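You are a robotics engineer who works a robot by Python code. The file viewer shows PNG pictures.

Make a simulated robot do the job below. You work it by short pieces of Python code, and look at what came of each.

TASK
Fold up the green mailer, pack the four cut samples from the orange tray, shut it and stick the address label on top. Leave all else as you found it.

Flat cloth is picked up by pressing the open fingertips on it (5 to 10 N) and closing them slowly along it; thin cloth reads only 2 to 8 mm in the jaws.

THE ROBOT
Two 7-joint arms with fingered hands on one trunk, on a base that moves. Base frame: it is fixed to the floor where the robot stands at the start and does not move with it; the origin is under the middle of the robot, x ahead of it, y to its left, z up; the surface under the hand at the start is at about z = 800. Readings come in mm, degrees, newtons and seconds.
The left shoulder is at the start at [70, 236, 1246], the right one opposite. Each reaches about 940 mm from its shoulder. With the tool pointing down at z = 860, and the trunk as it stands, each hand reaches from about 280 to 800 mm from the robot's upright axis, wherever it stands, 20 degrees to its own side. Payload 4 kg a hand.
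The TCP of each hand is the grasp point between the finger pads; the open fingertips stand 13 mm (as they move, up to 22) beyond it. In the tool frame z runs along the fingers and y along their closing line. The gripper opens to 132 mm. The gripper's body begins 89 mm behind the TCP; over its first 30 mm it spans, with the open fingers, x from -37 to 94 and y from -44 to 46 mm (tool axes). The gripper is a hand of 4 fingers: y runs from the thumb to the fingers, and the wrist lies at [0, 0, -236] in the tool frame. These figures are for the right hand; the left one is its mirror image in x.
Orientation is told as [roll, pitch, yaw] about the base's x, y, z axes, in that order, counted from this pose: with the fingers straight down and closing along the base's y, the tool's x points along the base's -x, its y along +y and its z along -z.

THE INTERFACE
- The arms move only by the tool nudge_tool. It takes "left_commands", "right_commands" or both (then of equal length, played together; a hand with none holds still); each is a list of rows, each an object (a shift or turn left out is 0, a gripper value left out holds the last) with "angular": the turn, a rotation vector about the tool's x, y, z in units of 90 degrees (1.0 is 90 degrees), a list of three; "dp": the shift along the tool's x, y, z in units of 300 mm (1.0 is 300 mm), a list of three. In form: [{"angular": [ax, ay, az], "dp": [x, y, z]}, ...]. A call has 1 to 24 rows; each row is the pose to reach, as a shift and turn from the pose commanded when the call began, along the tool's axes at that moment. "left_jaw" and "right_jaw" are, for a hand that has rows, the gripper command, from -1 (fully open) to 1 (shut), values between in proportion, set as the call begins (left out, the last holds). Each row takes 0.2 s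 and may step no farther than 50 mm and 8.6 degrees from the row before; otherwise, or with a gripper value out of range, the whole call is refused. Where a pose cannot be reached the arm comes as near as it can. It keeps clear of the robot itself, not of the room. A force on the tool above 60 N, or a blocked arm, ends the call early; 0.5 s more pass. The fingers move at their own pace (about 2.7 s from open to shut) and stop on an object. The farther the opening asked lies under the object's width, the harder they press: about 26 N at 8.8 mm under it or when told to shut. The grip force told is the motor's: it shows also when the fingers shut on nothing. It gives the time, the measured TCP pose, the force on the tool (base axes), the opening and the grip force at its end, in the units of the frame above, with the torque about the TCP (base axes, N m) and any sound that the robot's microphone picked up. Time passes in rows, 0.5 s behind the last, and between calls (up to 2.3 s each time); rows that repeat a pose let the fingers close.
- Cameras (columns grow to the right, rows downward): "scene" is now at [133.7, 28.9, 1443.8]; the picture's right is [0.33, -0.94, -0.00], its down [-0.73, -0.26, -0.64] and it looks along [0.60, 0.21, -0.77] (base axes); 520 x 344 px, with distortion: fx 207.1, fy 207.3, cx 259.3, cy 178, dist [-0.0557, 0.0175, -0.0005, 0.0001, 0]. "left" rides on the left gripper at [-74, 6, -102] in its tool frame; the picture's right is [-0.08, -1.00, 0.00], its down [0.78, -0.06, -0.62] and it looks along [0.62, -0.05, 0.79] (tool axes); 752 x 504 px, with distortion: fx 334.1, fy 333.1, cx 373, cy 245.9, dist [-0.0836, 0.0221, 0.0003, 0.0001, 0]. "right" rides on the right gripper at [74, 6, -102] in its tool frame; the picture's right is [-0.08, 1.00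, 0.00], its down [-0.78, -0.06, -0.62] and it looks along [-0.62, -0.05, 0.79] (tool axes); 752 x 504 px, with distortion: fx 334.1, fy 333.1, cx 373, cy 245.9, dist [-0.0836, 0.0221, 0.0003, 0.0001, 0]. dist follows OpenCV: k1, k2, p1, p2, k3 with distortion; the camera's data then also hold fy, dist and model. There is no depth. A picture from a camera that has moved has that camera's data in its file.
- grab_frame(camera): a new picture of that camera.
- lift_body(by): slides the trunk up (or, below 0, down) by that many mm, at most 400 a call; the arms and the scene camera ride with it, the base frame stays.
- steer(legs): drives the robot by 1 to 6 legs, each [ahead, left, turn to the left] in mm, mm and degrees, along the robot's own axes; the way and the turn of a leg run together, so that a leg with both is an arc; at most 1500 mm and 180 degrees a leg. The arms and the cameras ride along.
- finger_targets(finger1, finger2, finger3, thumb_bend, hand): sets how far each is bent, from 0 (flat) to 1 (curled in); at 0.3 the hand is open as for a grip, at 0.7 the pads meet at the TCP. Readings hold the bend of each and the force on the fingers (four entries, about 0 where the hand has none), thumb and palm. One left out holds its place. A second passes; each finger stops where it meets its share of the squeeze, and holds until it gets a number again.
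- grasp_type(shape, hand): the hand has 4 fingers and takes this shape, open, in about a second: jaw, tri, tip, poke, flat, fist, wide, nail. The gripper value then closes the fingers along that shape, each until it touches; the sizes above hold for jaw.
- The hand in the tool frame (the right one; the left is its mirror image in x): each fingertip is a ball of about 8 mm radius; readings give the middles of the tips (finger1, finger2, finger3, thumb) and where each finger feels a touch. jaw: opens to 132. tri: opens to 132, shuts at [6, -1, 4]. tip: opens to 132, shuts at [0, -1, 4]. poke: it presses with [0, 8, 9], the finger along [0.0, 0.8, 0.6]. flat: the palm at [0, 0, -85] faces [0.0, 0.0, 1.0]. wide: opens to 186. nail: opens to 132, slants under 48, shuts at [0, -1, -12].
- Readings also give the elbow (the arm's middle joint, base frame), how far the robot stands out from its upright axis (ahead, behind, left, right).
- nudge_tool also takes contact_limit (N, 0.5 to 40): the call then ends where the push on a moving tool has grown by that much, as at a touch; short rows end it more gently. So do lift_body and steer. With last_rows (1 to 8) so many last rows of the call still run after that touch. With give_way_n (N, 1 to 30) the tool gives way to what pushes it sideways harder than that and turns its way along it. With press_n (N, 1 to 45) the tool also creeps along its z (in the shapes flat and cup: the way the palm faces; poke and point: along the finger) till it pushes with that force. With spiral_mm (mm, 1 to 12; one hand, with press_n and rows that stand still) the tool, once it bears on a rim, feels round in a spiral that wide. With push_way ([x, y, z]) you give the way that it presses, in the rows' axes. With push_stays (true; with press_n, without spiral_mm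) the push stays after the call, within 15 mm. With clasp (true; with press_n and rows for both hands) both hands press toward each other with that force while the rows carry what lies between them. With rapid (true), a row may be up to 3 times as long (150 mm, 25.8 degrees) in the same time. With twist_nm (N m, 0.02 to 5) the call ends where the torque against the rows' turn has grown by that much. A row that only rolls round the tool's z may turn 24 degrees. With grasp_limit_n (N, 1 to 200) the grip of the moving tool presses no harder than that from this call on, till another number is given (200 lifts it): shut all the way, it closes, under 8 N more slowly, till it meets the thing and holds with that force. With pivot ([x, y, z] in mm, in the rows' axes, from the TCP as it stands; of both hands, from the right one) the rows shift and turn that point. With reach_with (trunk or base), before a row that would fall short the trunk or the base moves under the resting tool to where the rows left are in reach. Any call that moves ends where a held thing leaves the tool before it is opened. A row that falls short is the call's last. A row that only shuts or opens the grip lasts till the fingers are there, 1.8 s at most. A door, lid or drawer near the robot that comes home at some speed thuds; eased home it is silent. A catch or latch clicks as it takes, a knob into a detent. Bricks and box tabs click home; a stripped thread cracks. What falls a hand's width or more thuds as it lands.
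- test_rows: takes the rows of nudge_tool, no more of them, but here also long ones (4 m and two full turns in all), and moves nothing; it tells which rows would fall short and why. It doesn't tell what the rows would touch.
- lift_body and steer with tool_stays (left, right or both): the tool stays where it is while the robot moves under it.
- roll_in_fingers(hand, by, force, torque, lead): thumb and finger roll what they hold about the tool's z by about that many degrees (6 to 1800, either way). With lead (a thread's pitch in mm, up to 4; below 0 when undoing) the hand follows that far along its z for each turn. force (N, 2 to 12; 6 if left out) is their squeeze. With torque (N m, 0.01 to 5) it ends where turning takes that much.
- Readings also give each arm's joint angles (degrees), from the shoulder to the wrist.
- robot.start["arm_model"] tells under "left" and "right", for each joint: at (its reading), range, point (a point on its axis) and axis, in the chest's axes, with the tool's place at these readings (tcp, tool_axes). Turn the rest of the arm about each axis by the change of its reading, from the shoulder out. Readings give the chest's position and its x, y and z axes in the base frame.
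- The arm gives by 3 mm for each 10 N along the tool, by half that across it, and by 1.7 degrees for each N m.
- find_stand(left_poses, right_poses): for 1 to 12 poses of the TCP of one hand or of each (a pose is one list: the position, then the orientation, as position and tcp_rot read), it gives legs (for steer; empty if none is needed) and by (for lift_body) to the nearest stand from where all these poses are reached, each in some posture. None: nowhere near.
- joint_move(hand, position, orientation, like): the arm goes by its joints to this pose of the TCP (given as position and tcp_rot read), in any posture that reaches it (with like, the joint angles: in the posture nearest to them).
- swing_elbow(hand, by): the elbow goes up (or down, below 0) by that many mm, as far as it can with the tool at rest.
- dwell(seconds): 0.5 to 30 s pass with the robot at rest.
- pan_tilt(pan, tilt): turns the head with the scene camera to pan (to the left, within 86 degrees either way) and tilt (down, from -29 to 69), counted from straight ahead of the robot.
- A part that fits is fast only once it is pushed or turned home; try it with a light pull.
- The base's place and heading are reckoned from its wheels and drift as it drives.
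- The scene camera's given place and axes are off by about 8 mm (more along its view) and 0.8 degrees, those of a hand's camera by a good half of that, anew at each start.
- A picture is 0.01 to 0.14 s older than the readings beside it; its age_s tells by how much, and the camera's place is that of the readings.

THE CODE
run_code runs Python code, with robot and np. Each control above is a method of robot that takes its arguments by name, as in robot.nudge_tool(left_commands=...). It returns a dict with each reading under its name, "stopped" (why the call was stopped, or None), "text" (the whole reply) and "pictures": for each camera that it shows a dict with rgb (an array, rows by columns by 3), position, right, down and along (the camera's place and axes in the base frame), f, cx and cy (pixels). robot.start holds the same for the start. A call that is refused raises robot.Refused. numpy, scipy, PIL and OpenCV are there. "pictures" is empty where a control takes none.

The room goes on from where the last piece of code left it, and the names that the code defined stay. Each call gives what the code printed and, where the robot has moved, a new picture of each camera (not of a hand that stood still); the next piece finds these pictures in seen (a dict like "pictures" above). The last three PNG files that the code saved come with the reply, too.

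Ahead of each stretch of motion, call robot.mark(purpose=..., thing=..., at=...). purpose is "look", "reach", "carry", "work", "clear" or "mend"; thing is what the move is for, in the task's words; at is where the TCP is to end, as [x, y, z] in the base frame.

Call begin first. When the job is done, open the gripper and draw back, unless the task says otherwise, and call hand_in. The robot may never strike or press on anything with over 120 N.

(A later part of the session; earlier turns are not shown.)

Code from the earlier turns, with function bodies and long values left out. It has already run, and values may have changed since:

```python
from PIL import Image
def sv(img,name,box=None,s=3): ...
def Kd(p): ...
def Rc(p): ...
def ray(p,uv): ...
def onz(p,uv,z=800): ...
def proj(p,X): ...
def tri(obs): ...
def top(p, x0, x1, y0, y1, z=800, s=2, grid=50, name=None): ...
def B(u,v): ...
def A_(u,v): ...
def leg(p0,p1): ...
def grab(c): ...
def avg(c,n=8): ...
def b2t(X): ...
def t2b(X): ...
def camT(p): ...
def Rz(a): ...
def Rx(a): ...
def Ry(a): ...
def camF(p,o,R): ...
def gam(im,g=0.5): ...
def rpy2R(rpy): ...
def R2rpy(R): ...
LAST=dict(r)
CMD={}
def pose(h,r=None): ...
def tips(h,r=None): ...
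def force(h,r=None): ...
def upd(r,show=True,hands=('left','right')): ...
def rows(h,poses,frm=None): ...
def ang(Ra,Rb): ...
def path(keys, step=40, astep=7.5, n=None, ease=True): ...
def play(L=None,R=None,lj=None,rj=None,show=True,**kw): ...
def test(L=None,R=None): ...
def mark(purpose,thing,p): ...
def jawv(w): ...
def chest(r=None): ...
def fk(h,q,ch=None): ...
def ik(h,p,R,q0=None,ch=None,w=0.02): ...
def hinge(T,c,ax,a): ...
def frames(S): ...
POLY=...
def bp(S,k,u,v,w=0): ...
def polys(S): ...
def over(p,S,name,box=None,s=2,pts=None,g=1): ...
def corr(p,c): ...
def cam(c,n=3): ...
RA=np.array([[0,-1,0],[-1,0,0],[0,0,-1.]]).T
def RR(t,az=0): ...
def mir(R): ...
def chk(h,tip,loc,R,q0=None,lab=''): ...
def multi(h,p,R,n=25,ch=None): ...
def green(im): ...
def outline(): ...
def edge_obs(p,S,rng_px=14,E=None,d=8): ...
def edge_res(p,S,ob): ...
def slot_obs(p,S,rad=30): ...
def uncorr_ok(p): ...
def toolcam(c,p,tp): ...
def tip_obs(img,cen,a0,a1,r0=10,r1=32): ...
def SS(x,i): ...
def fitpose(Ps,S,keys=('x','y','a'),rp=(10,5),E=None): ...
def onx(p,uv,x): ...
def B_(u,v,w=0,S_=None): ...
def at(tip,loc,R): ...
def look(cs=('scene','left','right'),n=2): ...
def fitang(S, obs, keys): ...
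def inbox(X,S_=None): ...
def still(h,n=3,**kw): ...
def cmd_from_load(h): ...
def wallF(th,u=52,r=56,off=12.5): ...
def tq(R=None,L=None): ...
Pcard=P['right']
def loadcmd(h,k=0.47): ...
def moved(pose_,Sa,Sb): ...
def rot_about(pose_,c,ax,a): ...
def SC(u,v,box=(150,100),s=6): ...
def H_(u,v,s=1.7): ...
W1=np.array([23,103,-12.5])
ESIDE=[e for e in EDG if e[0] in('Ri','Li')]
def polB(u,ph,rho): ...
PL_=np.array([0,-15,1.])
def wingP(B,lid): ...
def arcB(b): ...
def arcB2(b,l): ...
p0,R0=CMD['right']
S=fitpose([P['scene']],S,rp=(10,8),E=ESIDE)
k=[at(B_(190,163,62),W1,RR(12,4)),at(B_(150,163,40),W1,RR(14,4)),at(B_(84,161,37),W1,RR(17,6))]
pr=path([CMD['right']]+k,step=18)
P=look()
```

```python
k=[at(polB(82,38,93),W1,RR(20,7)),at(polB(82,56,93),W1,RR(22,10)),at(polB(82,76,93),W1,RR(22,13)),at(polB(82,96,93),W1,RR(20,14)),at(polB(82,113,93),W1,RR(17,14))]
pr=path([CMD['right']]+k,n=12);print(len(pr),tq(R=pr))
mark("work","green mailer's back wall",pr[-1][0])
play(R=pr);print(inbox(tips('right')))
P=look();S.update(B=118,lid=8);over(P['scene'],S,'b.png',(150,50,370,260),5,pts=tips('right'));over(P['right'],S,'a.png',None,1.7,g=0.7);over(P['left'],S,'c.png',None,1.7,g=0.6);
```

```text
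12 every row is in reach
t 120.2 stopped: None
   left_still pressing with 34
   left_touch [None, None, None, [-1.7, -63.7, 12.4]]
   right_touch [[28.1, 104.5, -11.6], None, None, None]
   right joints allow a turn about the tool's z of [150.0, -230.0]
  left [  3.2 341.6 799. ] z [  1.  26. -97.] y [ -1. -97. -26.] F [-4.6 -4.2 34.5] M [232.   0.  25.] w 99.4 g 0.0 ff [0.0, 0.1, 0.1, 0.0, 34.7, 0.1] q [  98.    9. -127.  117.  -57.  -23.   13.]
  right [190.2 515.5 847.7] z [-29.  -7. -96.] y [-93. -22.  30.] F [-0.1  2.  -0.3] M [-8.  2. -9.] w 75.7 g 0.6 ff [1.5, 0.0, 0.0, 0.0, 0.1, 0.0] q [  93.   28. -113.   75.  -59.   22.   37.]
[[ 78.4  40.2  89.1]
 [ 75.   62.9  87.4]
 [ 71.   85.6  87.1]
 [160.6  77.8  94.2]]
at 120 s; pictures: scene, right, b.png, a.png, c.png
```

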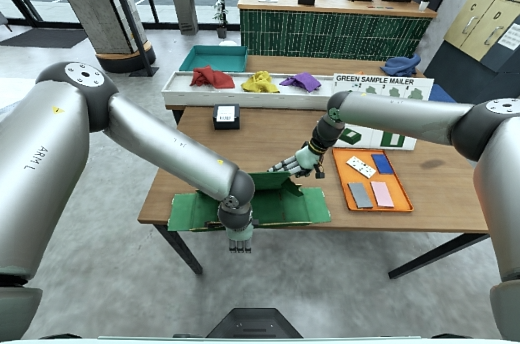

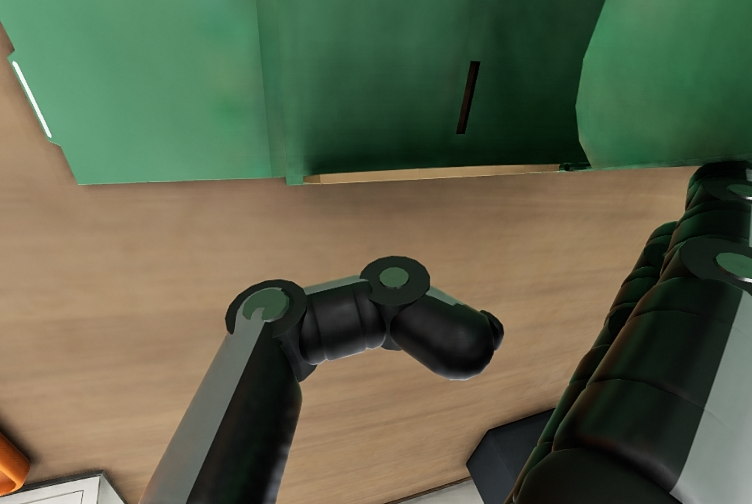

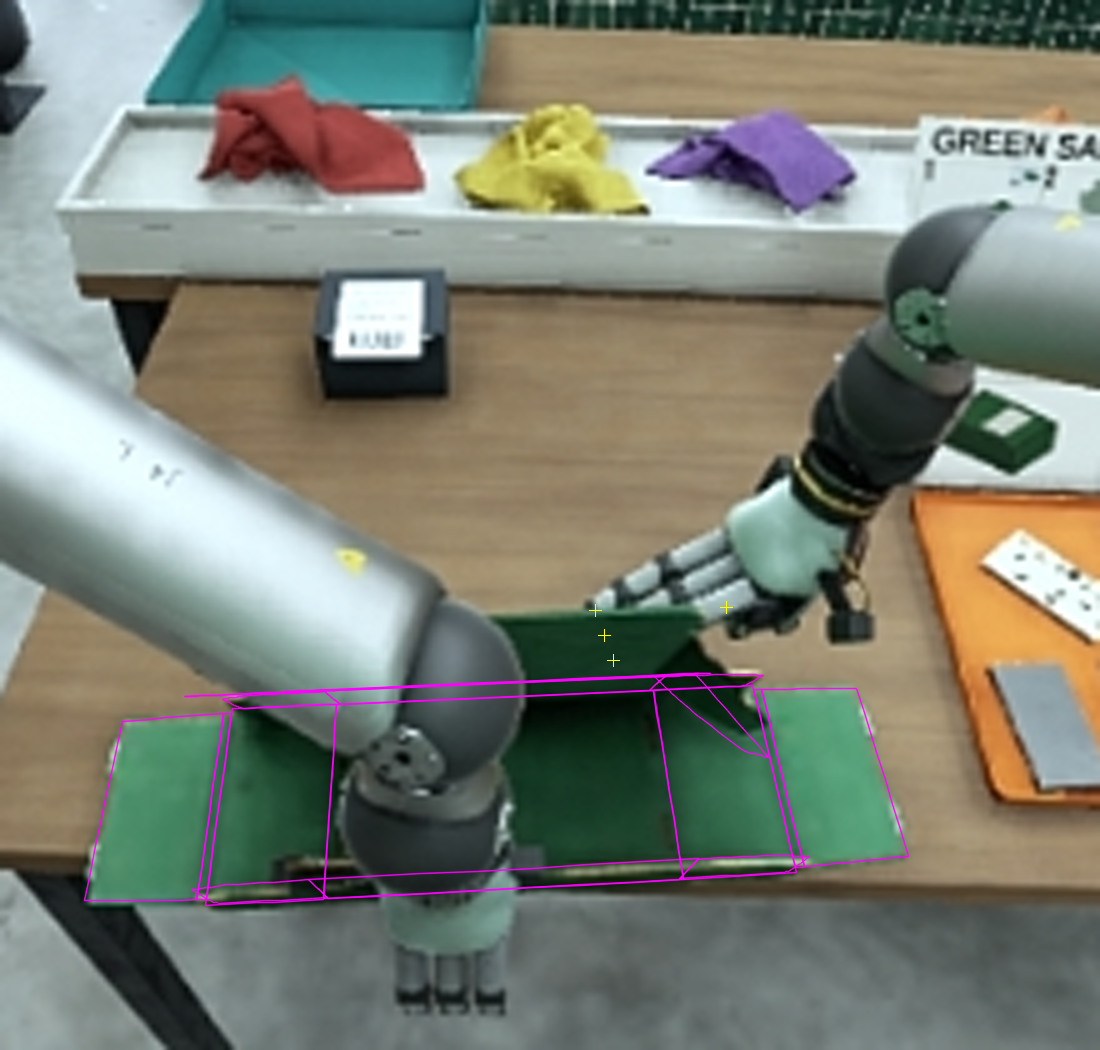

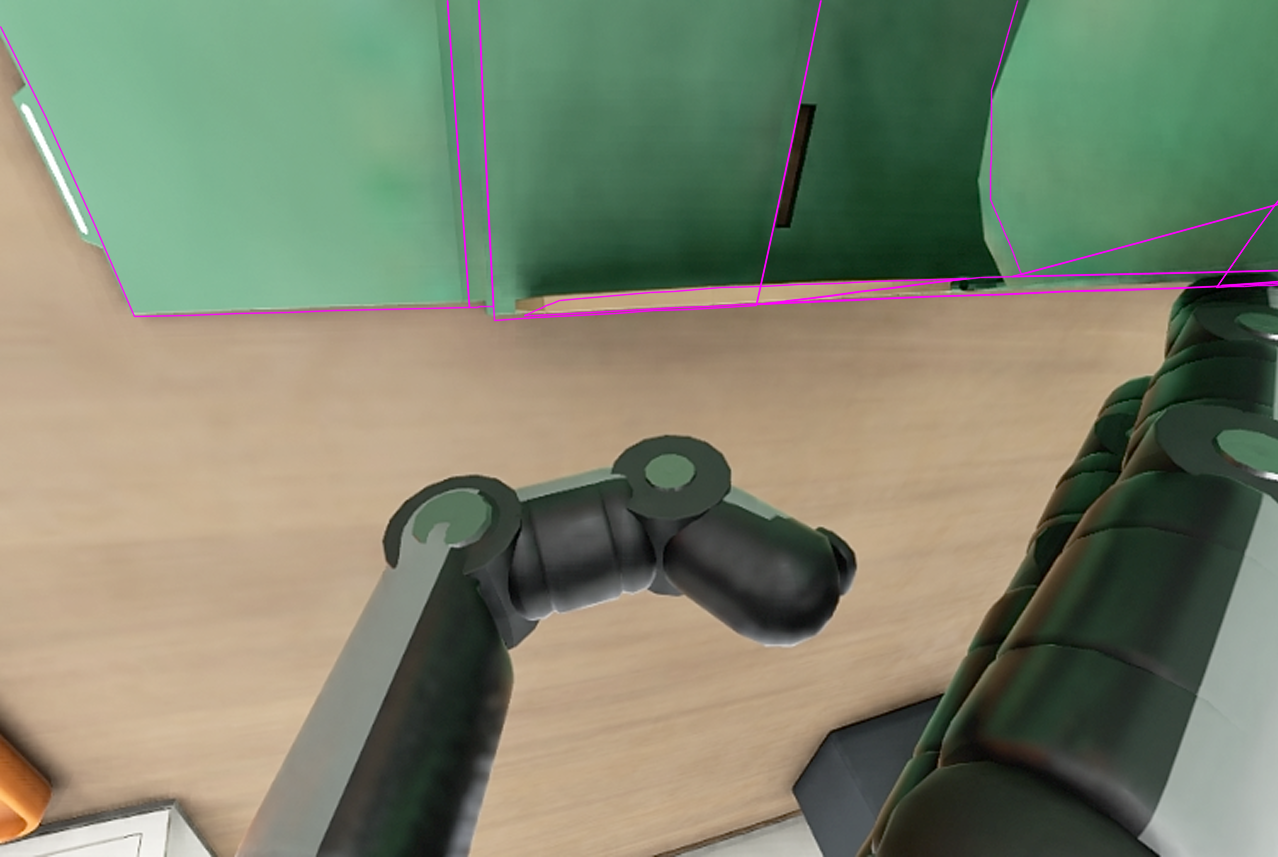

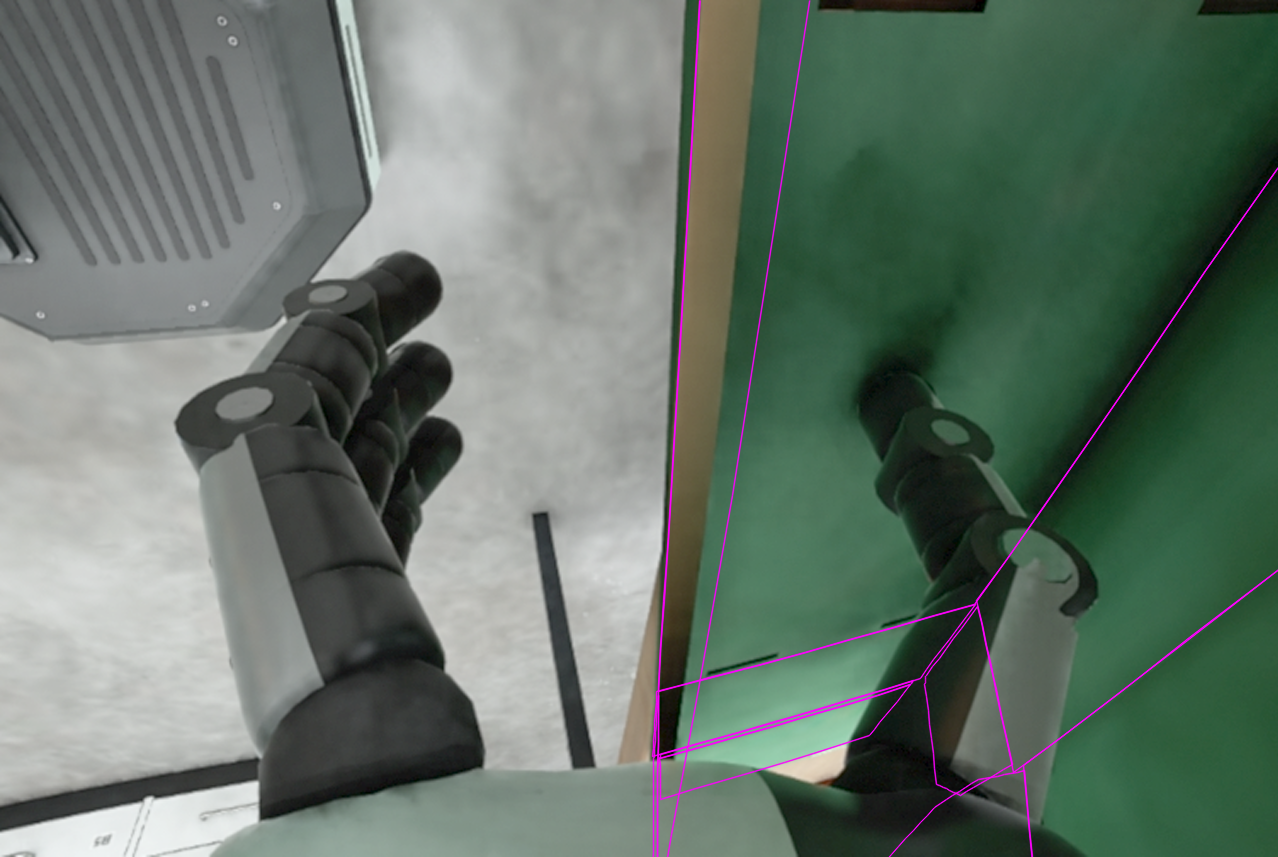

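```python
R_=CMD['right'][1]
k=[at(B_(82,29,77),W1,R_),at(B_(82,14,65),W1,R_)]
pr=path([CMD['right']]+k,n=8,ease=False)
mark("work","green mailer's back wall",pr[-1][0])
play(R=pr,contact_limit=6);print(inbox(tips('right')))
P=look();S.update(B=138,lid=-20);over(P['scene'],S,'b.png',(150,50,370,260),5,pts=tips('right'));over(P['right'],S,'a.png',None,1.7,g=0.7);
```

```text
t 122.4 stopped: stopped in row 8 (right hand): the force on the tool changed by as much as was asked; the commanded pose now lies on the row's line, as far along as the tool got
   left_still pressing with 34
   left_touch [None, None, None, [-2.0, -64.0, 12.3]]
   right_touch [[27.5, 102.5, -9.0], None, None, None]
   right joints allow a turn about the tool's z of [140.0, -230.0]
   stopped in row 8 (right hand) the force on the tool changed by as much as was asked; the commanded pose now lies on the row's line, as far along as the tool got
  left [  3.7 341.7 797.7] z [  1.  26. -97.] y [ -1. -97. -26.] F [-3.6 -1.8 34.7] M [226.  -2.  27.] w 99.2 g 0.1 ff [0.1, 0.0, 0.0, 0.1, 34.5, 0.0] q [  98.    9. -127.  117.  -57.  -23.   13.]
  right [194.8 495.1 831.3] z [-30.  -7. -95.] y [-93. -21.  31.] F [0.4 3.6 2.1] M [-27.  25. -29.] w 74.4 g 2.2 ff [4.4, 0.0, 0.0, 0.1, 0.0, 0.0] q [  91.   32. -112.   80.  -58.   19.   38.]
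[[ 83.   21.   70.3]
 [ 78.4  43.6  72. ]
 [ 74.7  66.3  71.7]
 [164.3  57.3  77.9]]
at 122 s; pictures: scene, right, b.png, a.png
```

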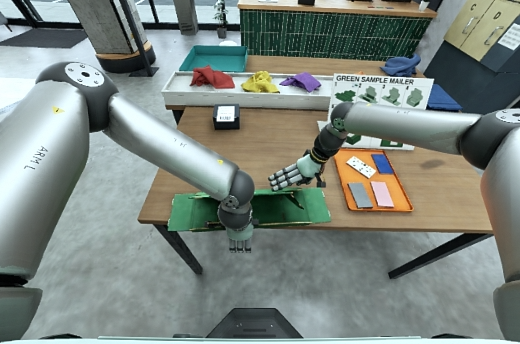

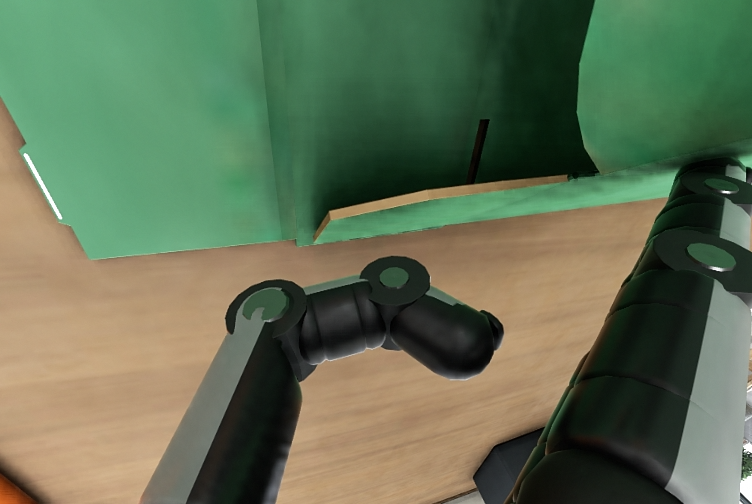

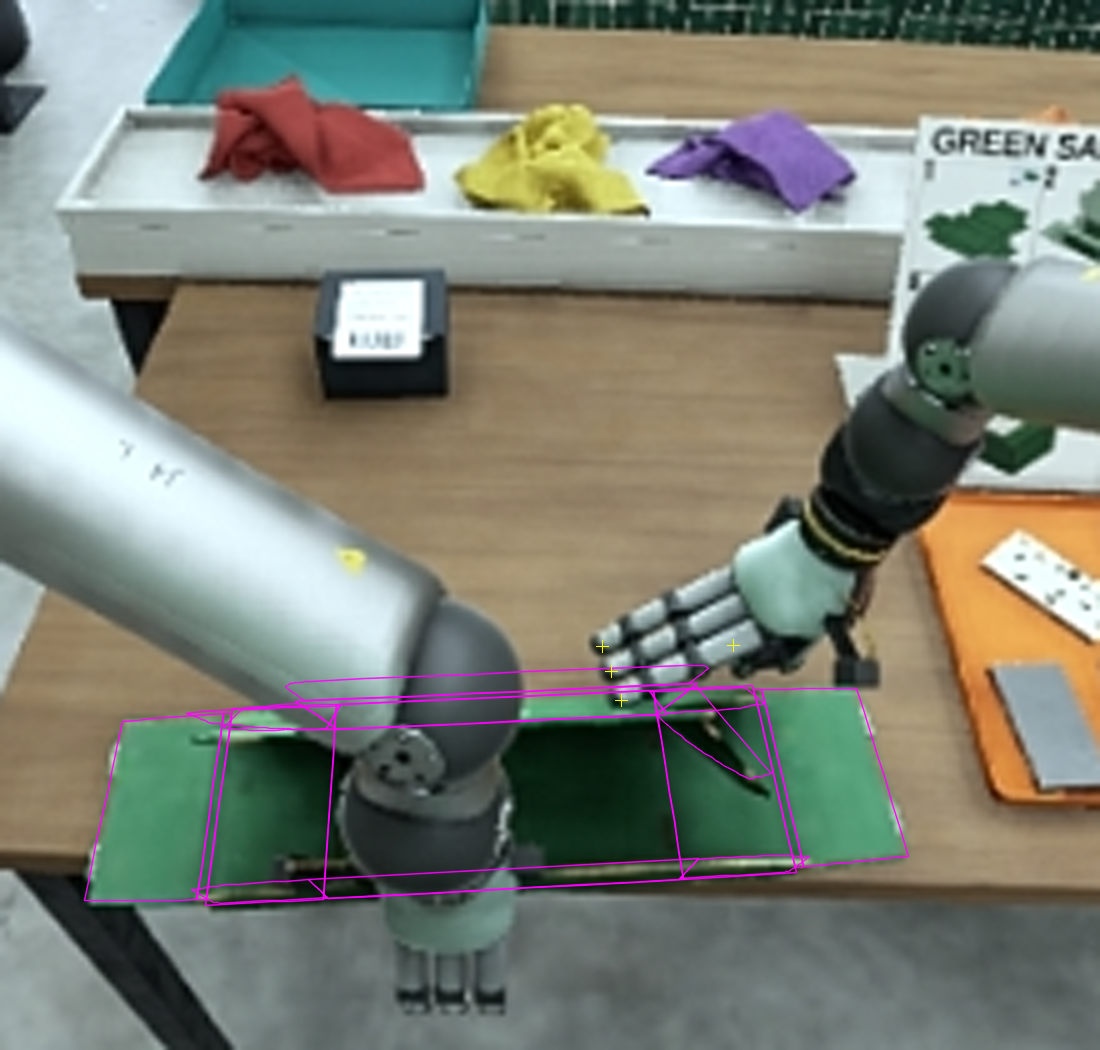

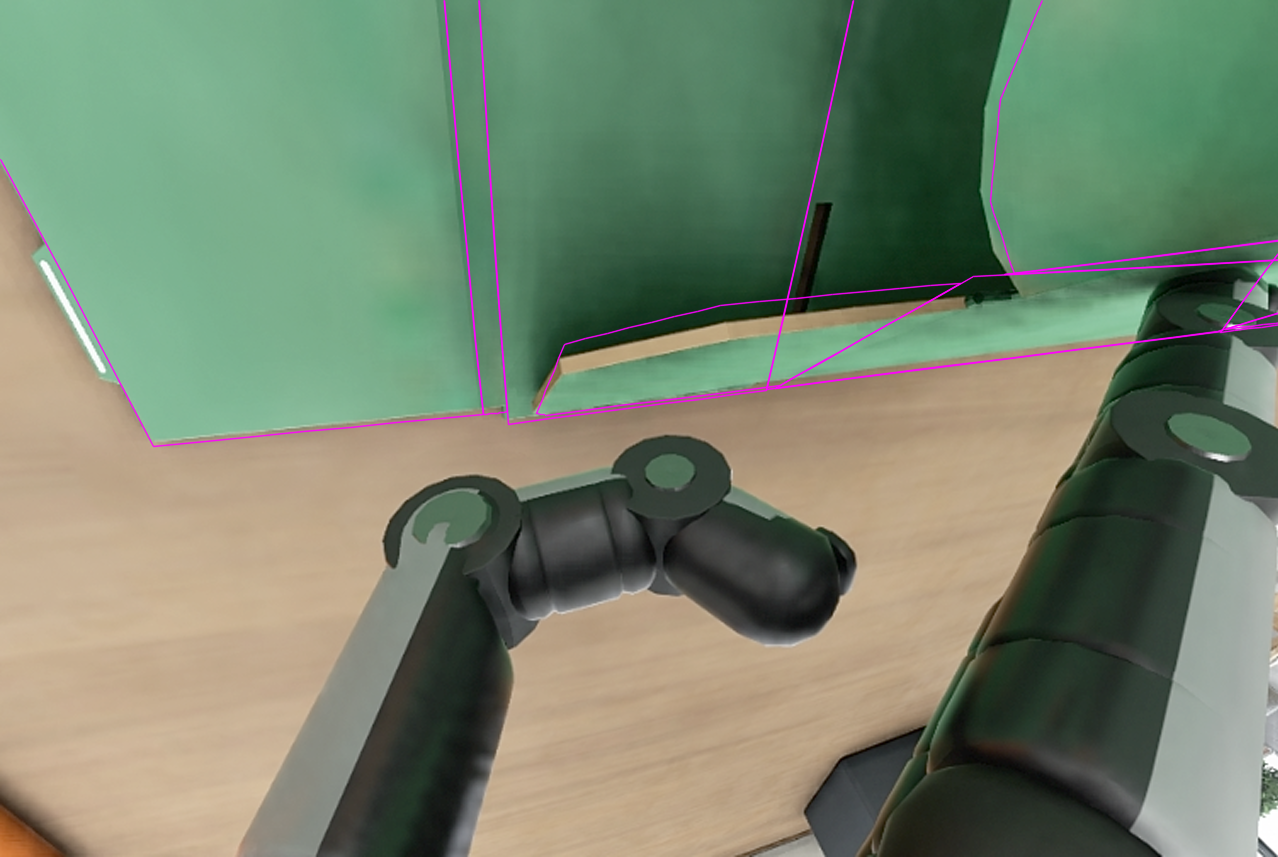

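```python
CMD['right']=pose('right')
k=[at(polB(83,110,94),W1,RR(17,13)),at(polB(85,85,96),W1,RR(17,12)),at(polB(95,60,98),W1,RR(17,9)),at(B_(140,140,66),W1,RR(17,6)),at(B_(178,128,46),W1,RR(17,4))]
pr=path([CMD['right']]+k,step=24);print(len(pr),tq(R=pr))
mark("reach","green mailer's back right ear",pr[-1][0])
play(R=pr)
r=upd(robot.finger_targets(finger1=1.0,finger3=1.0,hand='right'))
P=look();S.update(B=66,lid=-3);over(P['scene'],S,'b.png',(150,50,370,260),5,pts=tips('right'));over(P['right'],S,'a.png',None,1.7,g=0.7);
```

```text
9 every row is in reach
t 124.7 stopped: None
   left_still pressing with 34
   left_touch [None, None, None, [-2.2, -64.4, 12.7]]
   right joints allow a turn about the tool's z of [170.0, -220.0]
  left [  3.8 341.8 797.8] z [  1.  26. -97.] y [ -1. -97. -26.] F [-2.6 -1.7 34.8] M [226.   5.  19.] w 99.2 g 0.0 ff [0.0, 0.1, 0.1, 0.0, 34.4, 0.0] q [  98.    9. -127.  117.  -57.  -23.   13.]
  right [286.8 597.5 808.8] z [-28.  -2. -96.] y [-95.  -9.  28.] F [ 0.8 -0.1  0.3] M [-1.  1.  0.] w 73.3 g 0.0 ff [0.1, 0.0, 0.1, 0.0, 0.0, 0.0] q [  86.   20. -120.   41.  -59.   36.   24.]
t 126.7 stopped: None
   left_mean force [-3.25, -3.62, 34.17]
   left_still pressing with 34
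   left_touch [None, None, None, [-2.4, -64.8, 12.1]]
   right_mean force [-0.25, -0.08, 0.85]
   right_touch [[28.5, 29.8, 21.4], None, [-21.6, 18.9, 19.1], None]
  left [  3.6 341.6 797.7] z [  1.  26. -97.] y [ -1. -97. -26.] F [-2.8 -1.2 33.6] M [223.   1.  18.] w 99.3 g 0.0 ff [0.0, 0.0, 0.0, 0.0, 33.8, 0.0] q [  98.    9. -127.  117.  -57.  -23.   12.]
  right [284.2 596.3 812. ] z [-29.  -2. -96.] y [-95.  -9.  29.] F [-1.4 -0.4  6.7] M [-15.  20.  -1.] w 41.4 g 3.0 ff [4.6, 0.0, 1.5, 0.0, 0.1, 0.1] q [  87.   20. -120.   40.  -59.   37.   24.]
at 127 s; pictures: scene, right, b.png, a.png
```

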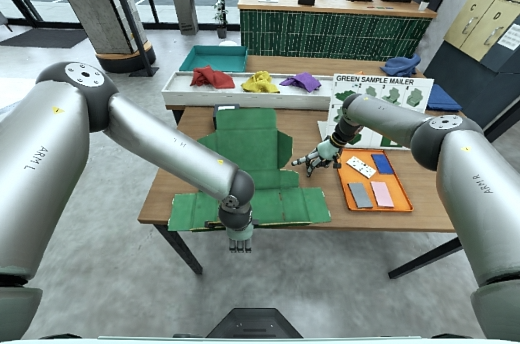

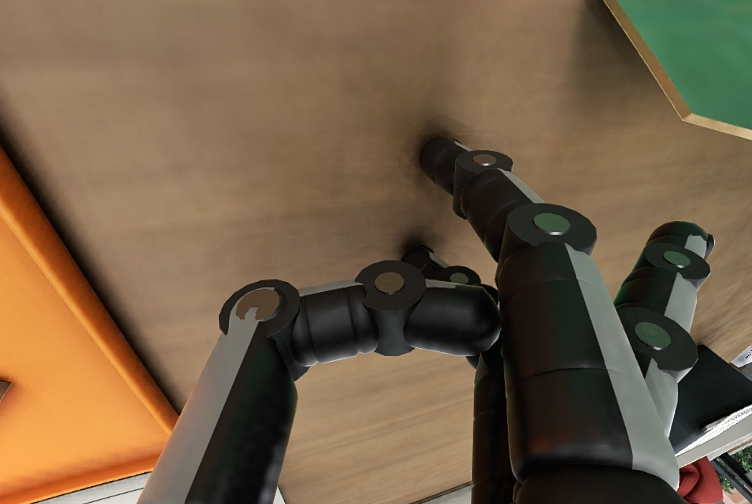

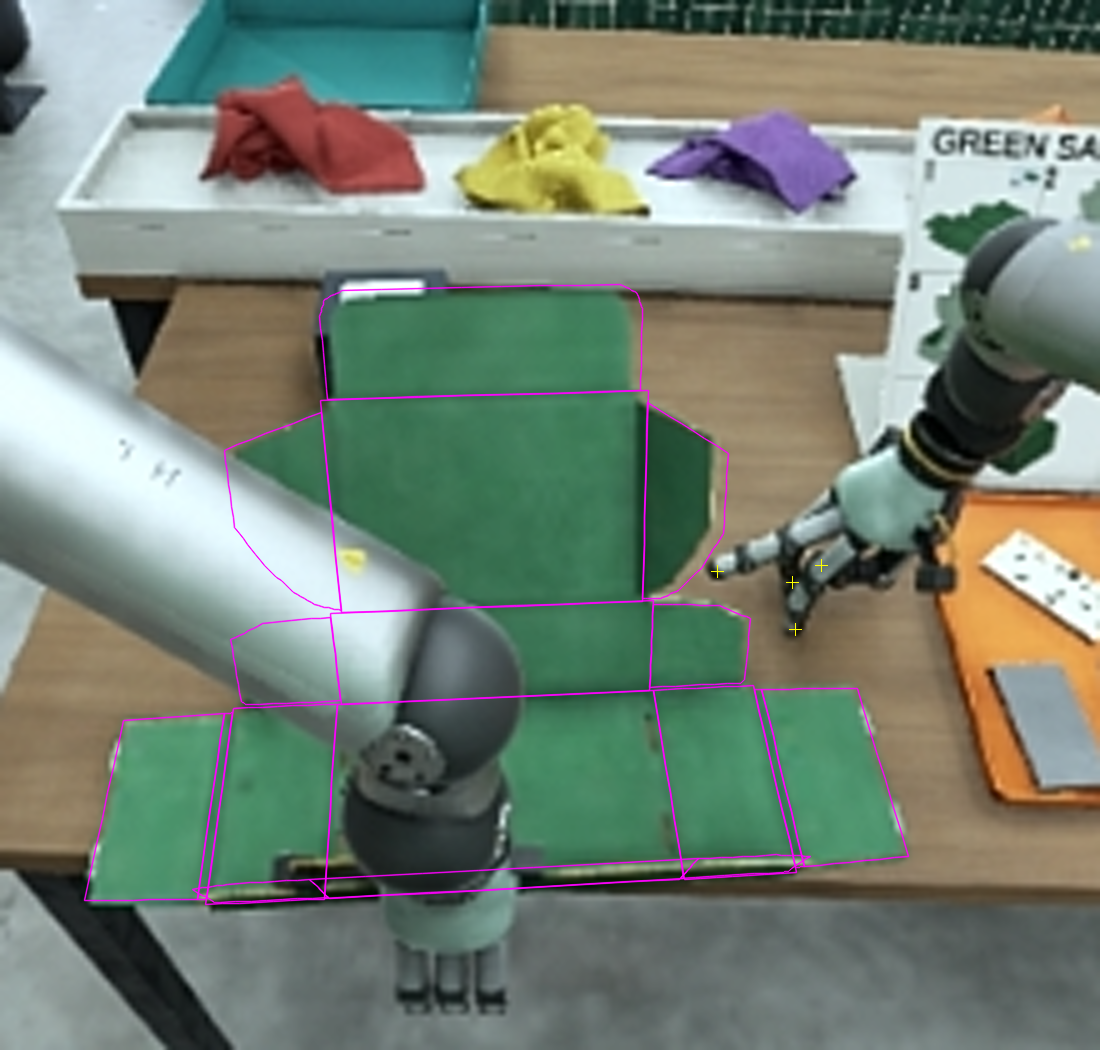

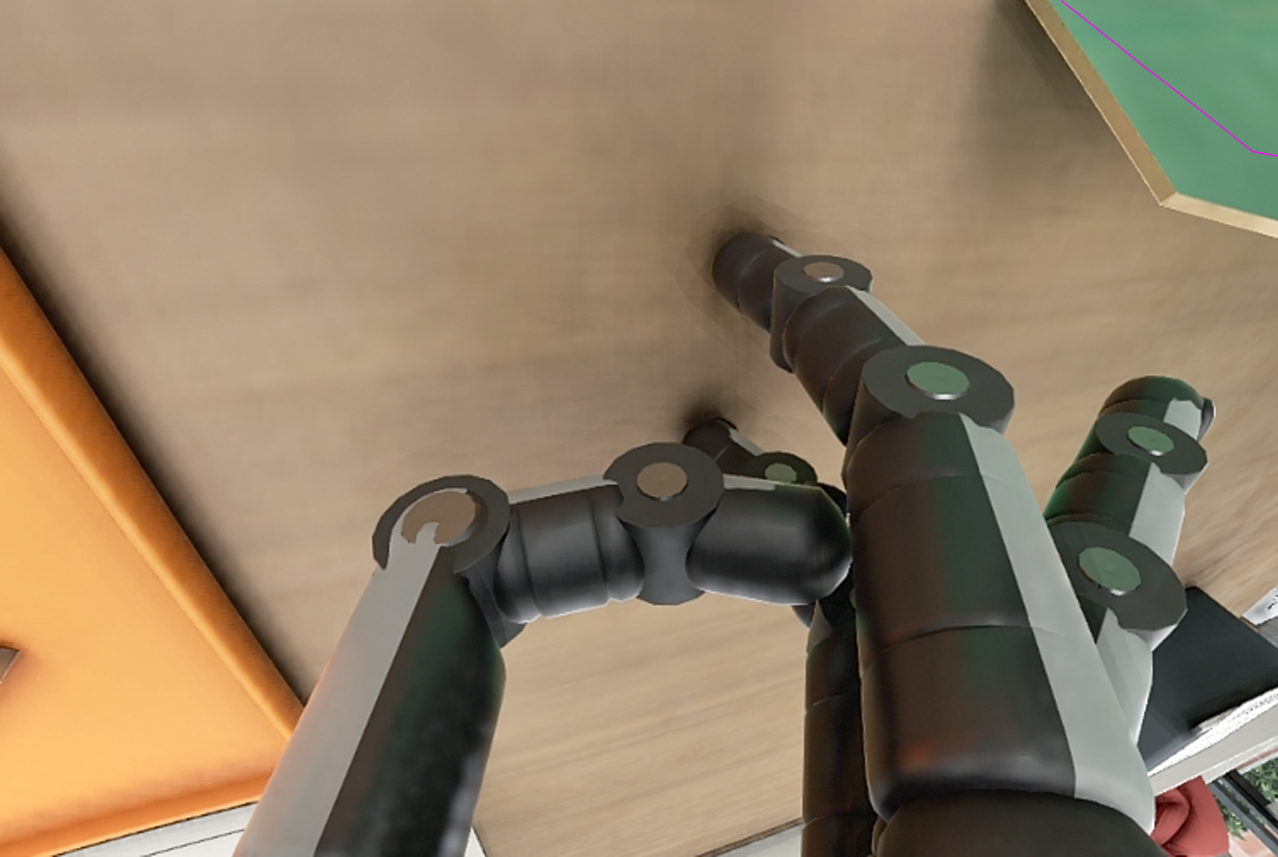

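```python
import inspect
print(S)
P=look()
print(P.keys())
```

```text
{'x': 26.9, 'y': 424.8, 'a': 4.1, 'z': 803.5, 'F': 74.0, 'B': 66, 'lid': -3, 'wR': 48, 'tuck': 0, 'eBR': 0}
dict_keys(['scene', 'left', 'right'])
at 127 s; pictures: none, as the robot has not moved
```

```python
over(P['scene'],S,'a.png',box=(150,100,400,300),s=5)
over(P['right'],S,'b.png',s=1.7)
over(P['left'],S,'c.png',s=1.7)
```

```text
at 127 s; pictures: a.png, b.png, c.png
```

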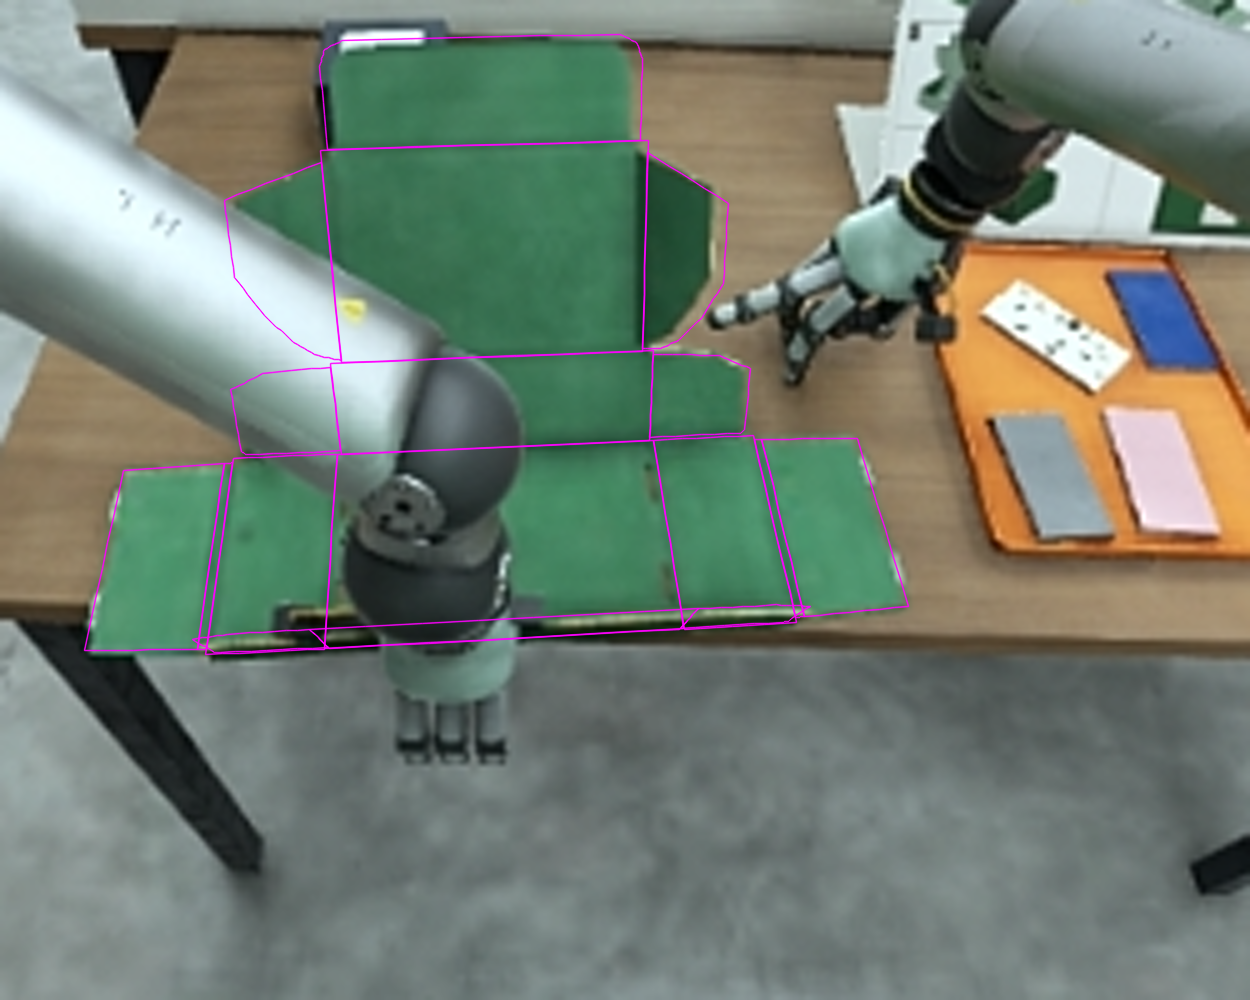

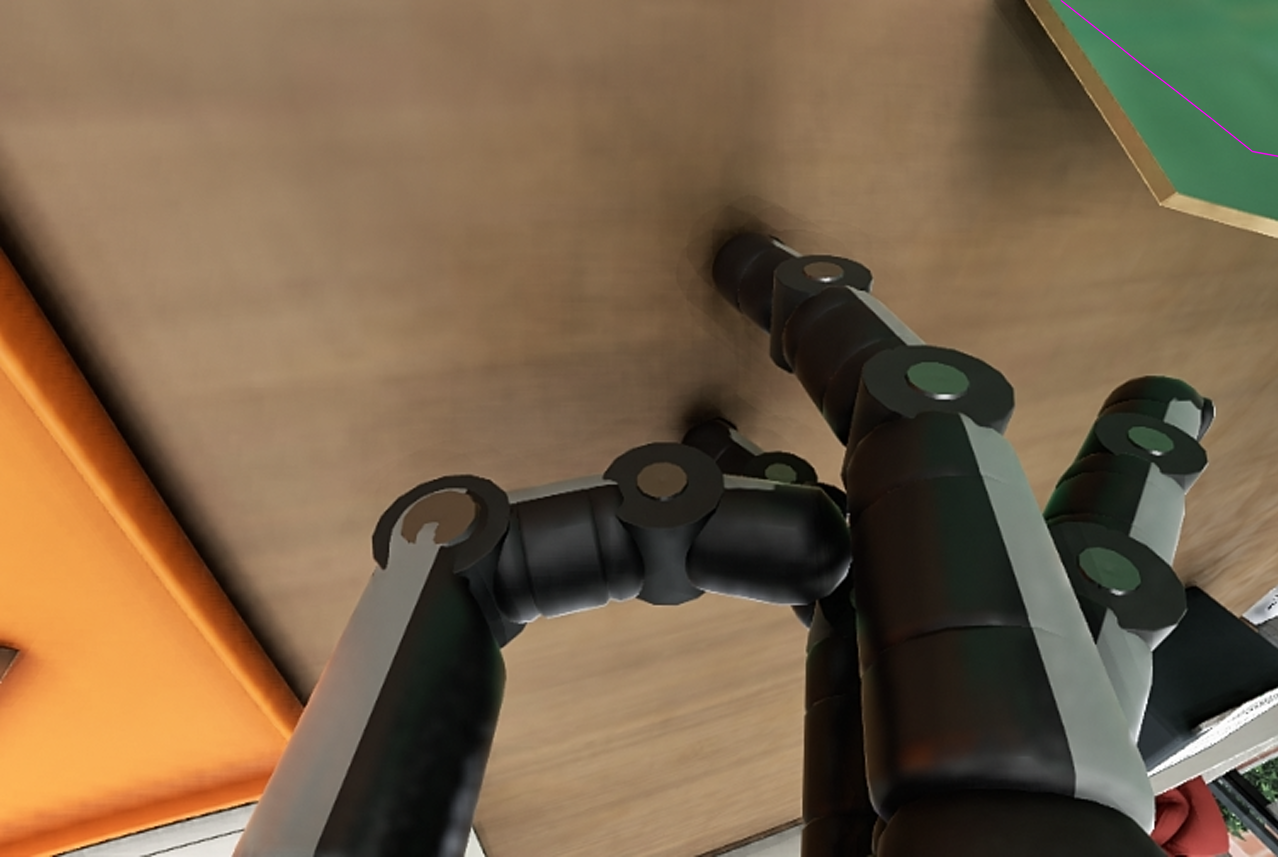

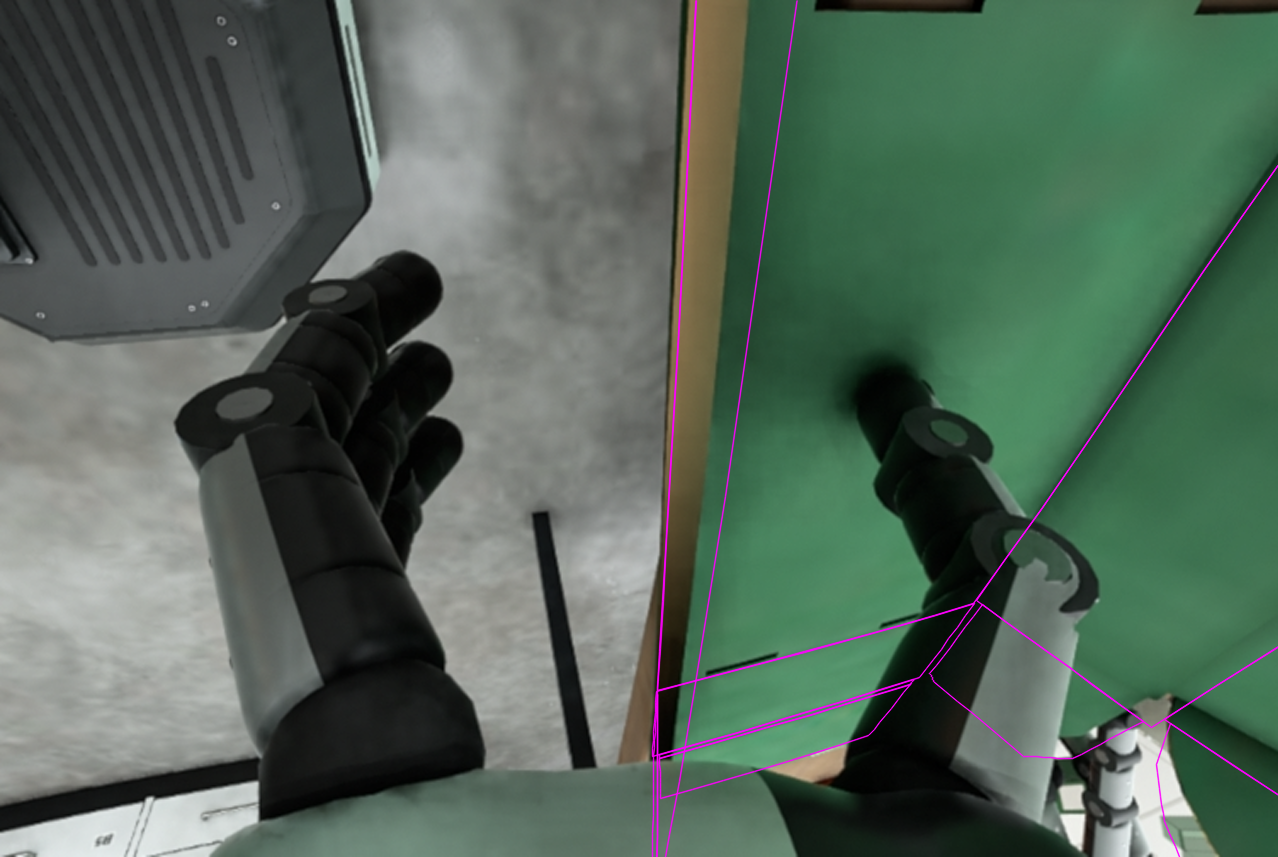

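```python
print(POLY['eBR'],POLY['eFR'],POLY['lid'],POLY['tuck'],POLY['wR'],POLY['Ri'],POLY['R'],sep='\n')
sc=lambda u,v:SC(u,v,(150,100),5)
obs=[(P['right'],'eBR',(165,147),H_(1163,200)),(P['scene'],'lid',(108,304),sc(636,147)),(P['scene'],'lid',(-108,304),sc(329,152))]
S2=fitang(S,obs,['B','lid'])
S3=fitang(S,obs,['B','lid','eBR'])
print(tips('right').round(1), [inbox(t).round(1) for t in tips('right')])
print(LAST['text'][-1500:])
```

```text
[(116, 80.5), (186, 80.5), (189, 84), (189, 135), (165, 147), (116, 150)]
[(116, -80.5), (186, -80.5), (189, -84), (189, -135), (165, -147), (116, -150)]
[(-108, 153), (108, 153), (108, 304), (-108, 304)]
[(-103, 304), (103, 304), (103, 357), (99, 367), (88, 372), (-88, 372), (-99, 367), (-103, 357)]
[(108, 155), (124, 159), (140, 170), (158, 191), (174.5, 219), (174.5, 273), (108, 296)]
[(202, -74), (276, -71), (276, 71), (202, 74)]
[(119, -78), (196, -78), (196, 78), (119, 78)]
{'B': 38.2, 'lid': 27.8} [11.8 57.1  1.  -0.8 -0.6 -0.1]
{'B': 38.2, 'lid': 27.8, 'eBR': 0.1} [11.8 57.1  1.  -0.9 -0.6 -0.1]
[[256.7 570.1 806.9]
 [188.7 586.9 854.7]
 [261.1 618.  808.7]
 [270.3 594.4 855.4]] [array([239.6, 128.5,   3.4]), array([173. , 150.1,  51.2]), array([247.4, 176. ,   5.2]), array([254.9, 151.7,  51.9])]
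126.7
left_position: [824.3, -386.2, 797.7]
left_tcp_rot: [-14.9, 0.7, -173.5]
left_wrist_force: [-2.6, -1.5, 33.6]
left_mean force: [-3.25, -3.62, 34.17]
left_still pressing with: 34
left_moment: [2.21, 0.29, 0.18]
left_gripper_width: 99.3
left_gripper_force: 0.0
left_shape: jaw
left_bend: [0.4, 0.4, 0.4, 0.4]
left_finger forces: [0.0, 0.0, 0.0, 0.0, 33.8, 0.0]
left_fingertips: [[-22.8, 57.3, 4.9], [-0.2, 57.8, 4.3], [23.0, 58.7, 5.1], [0.3, -61.3, 4.1]]
left_touch: [-, -, -, [-2.4, -64.8, 12.1]]
left_joint angles: [98.2, 9.2, -127.3, 116.9, -56.6, -22.6, 12.5]
left_elbow: [605.3, -424.1, 1270.2]
right_position: [1071.2, -98.7, 812.0]
right_tcp_rot: [16.9, -0.4, 102.4]
right_wrist_force: [-1.3, -0.6, 6.7]
right_mean force: [-0.25, -0.08, 0.85]
right_moment: [-0.17, 0.18, -0.01]
right_gripper_width: 41.4
right_gripper_force: 3.0
right_shape: fingers
right_bend: [0.56, 0.0, 0.62, 1.0]
right_finger forces: [4.6, 0.0, 1.5, 0.0, 0.1, 0.1]
right_fingertips: [[23.6, 27.1, 13.4], [0.3, 104.2, -13.0], [-23.7, 19.1, 9.4], [0.4, 26.0, -37.5]]
right_touch: [[28.5, 29.8, 21.4], -, [-21.6, 18.9, 19.1], -]
right_joint angles: [86.6, 20.1, -119.9, 40.2, -58.8, 36.6, 23.7]
right_elbow: [1200.3, -361.8, 1203.8]
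trunk travel left (down, up): [-720.0, 220.0]
robot x, y, heading: [923.1, -805.4, 97.0]
stands out: [741.0, 288.0, 344.0, 407.0]
chest position: [923.6, -803.0, 1240.8]
chest axes: [[-0.1243, 0.9922, -0.0004], [-0.9922, -0.1243, 0.0001], [0.0, 0.0005, 1.0]]
head pan, tilt: [0.0, 52.0]
at 127 s; pictures: none, as the robot has not moved
```

```python
obs=[(P['right'],'eBR',(189,135),H_(1163,200)),(P['scene'],'lid',(108,304),sc(636,147)),(P['scene'],'lid',(-108,304),sc(329,152))]
S2=fitang(S,obs,['B','lid'])
S3=fitang(S,obs,['B','lid','eBR'])
over(P['scene'],S2,'a.png',box=(190,100,340,240),s=8)
over(P['right'],S2,'b.png',s=1.7)
Image.fromarray(Pcard['rgb'] if isinstance(Pcard,dict) else Pcard).resize((1128,756)).save('c.png')
```

```text
{'B': 54.2, 'lid': 12.3} [ 4.4  7.   2.  -1.4 -1.6 -0.6]
{'B': 53.9, 'lid': 12.6, 'eBR': 0.2} [ 4.4  7.   2.  -1.4 -1.6 -0.6]
at 127 s; pictures: a.png, b.png, c.png
```

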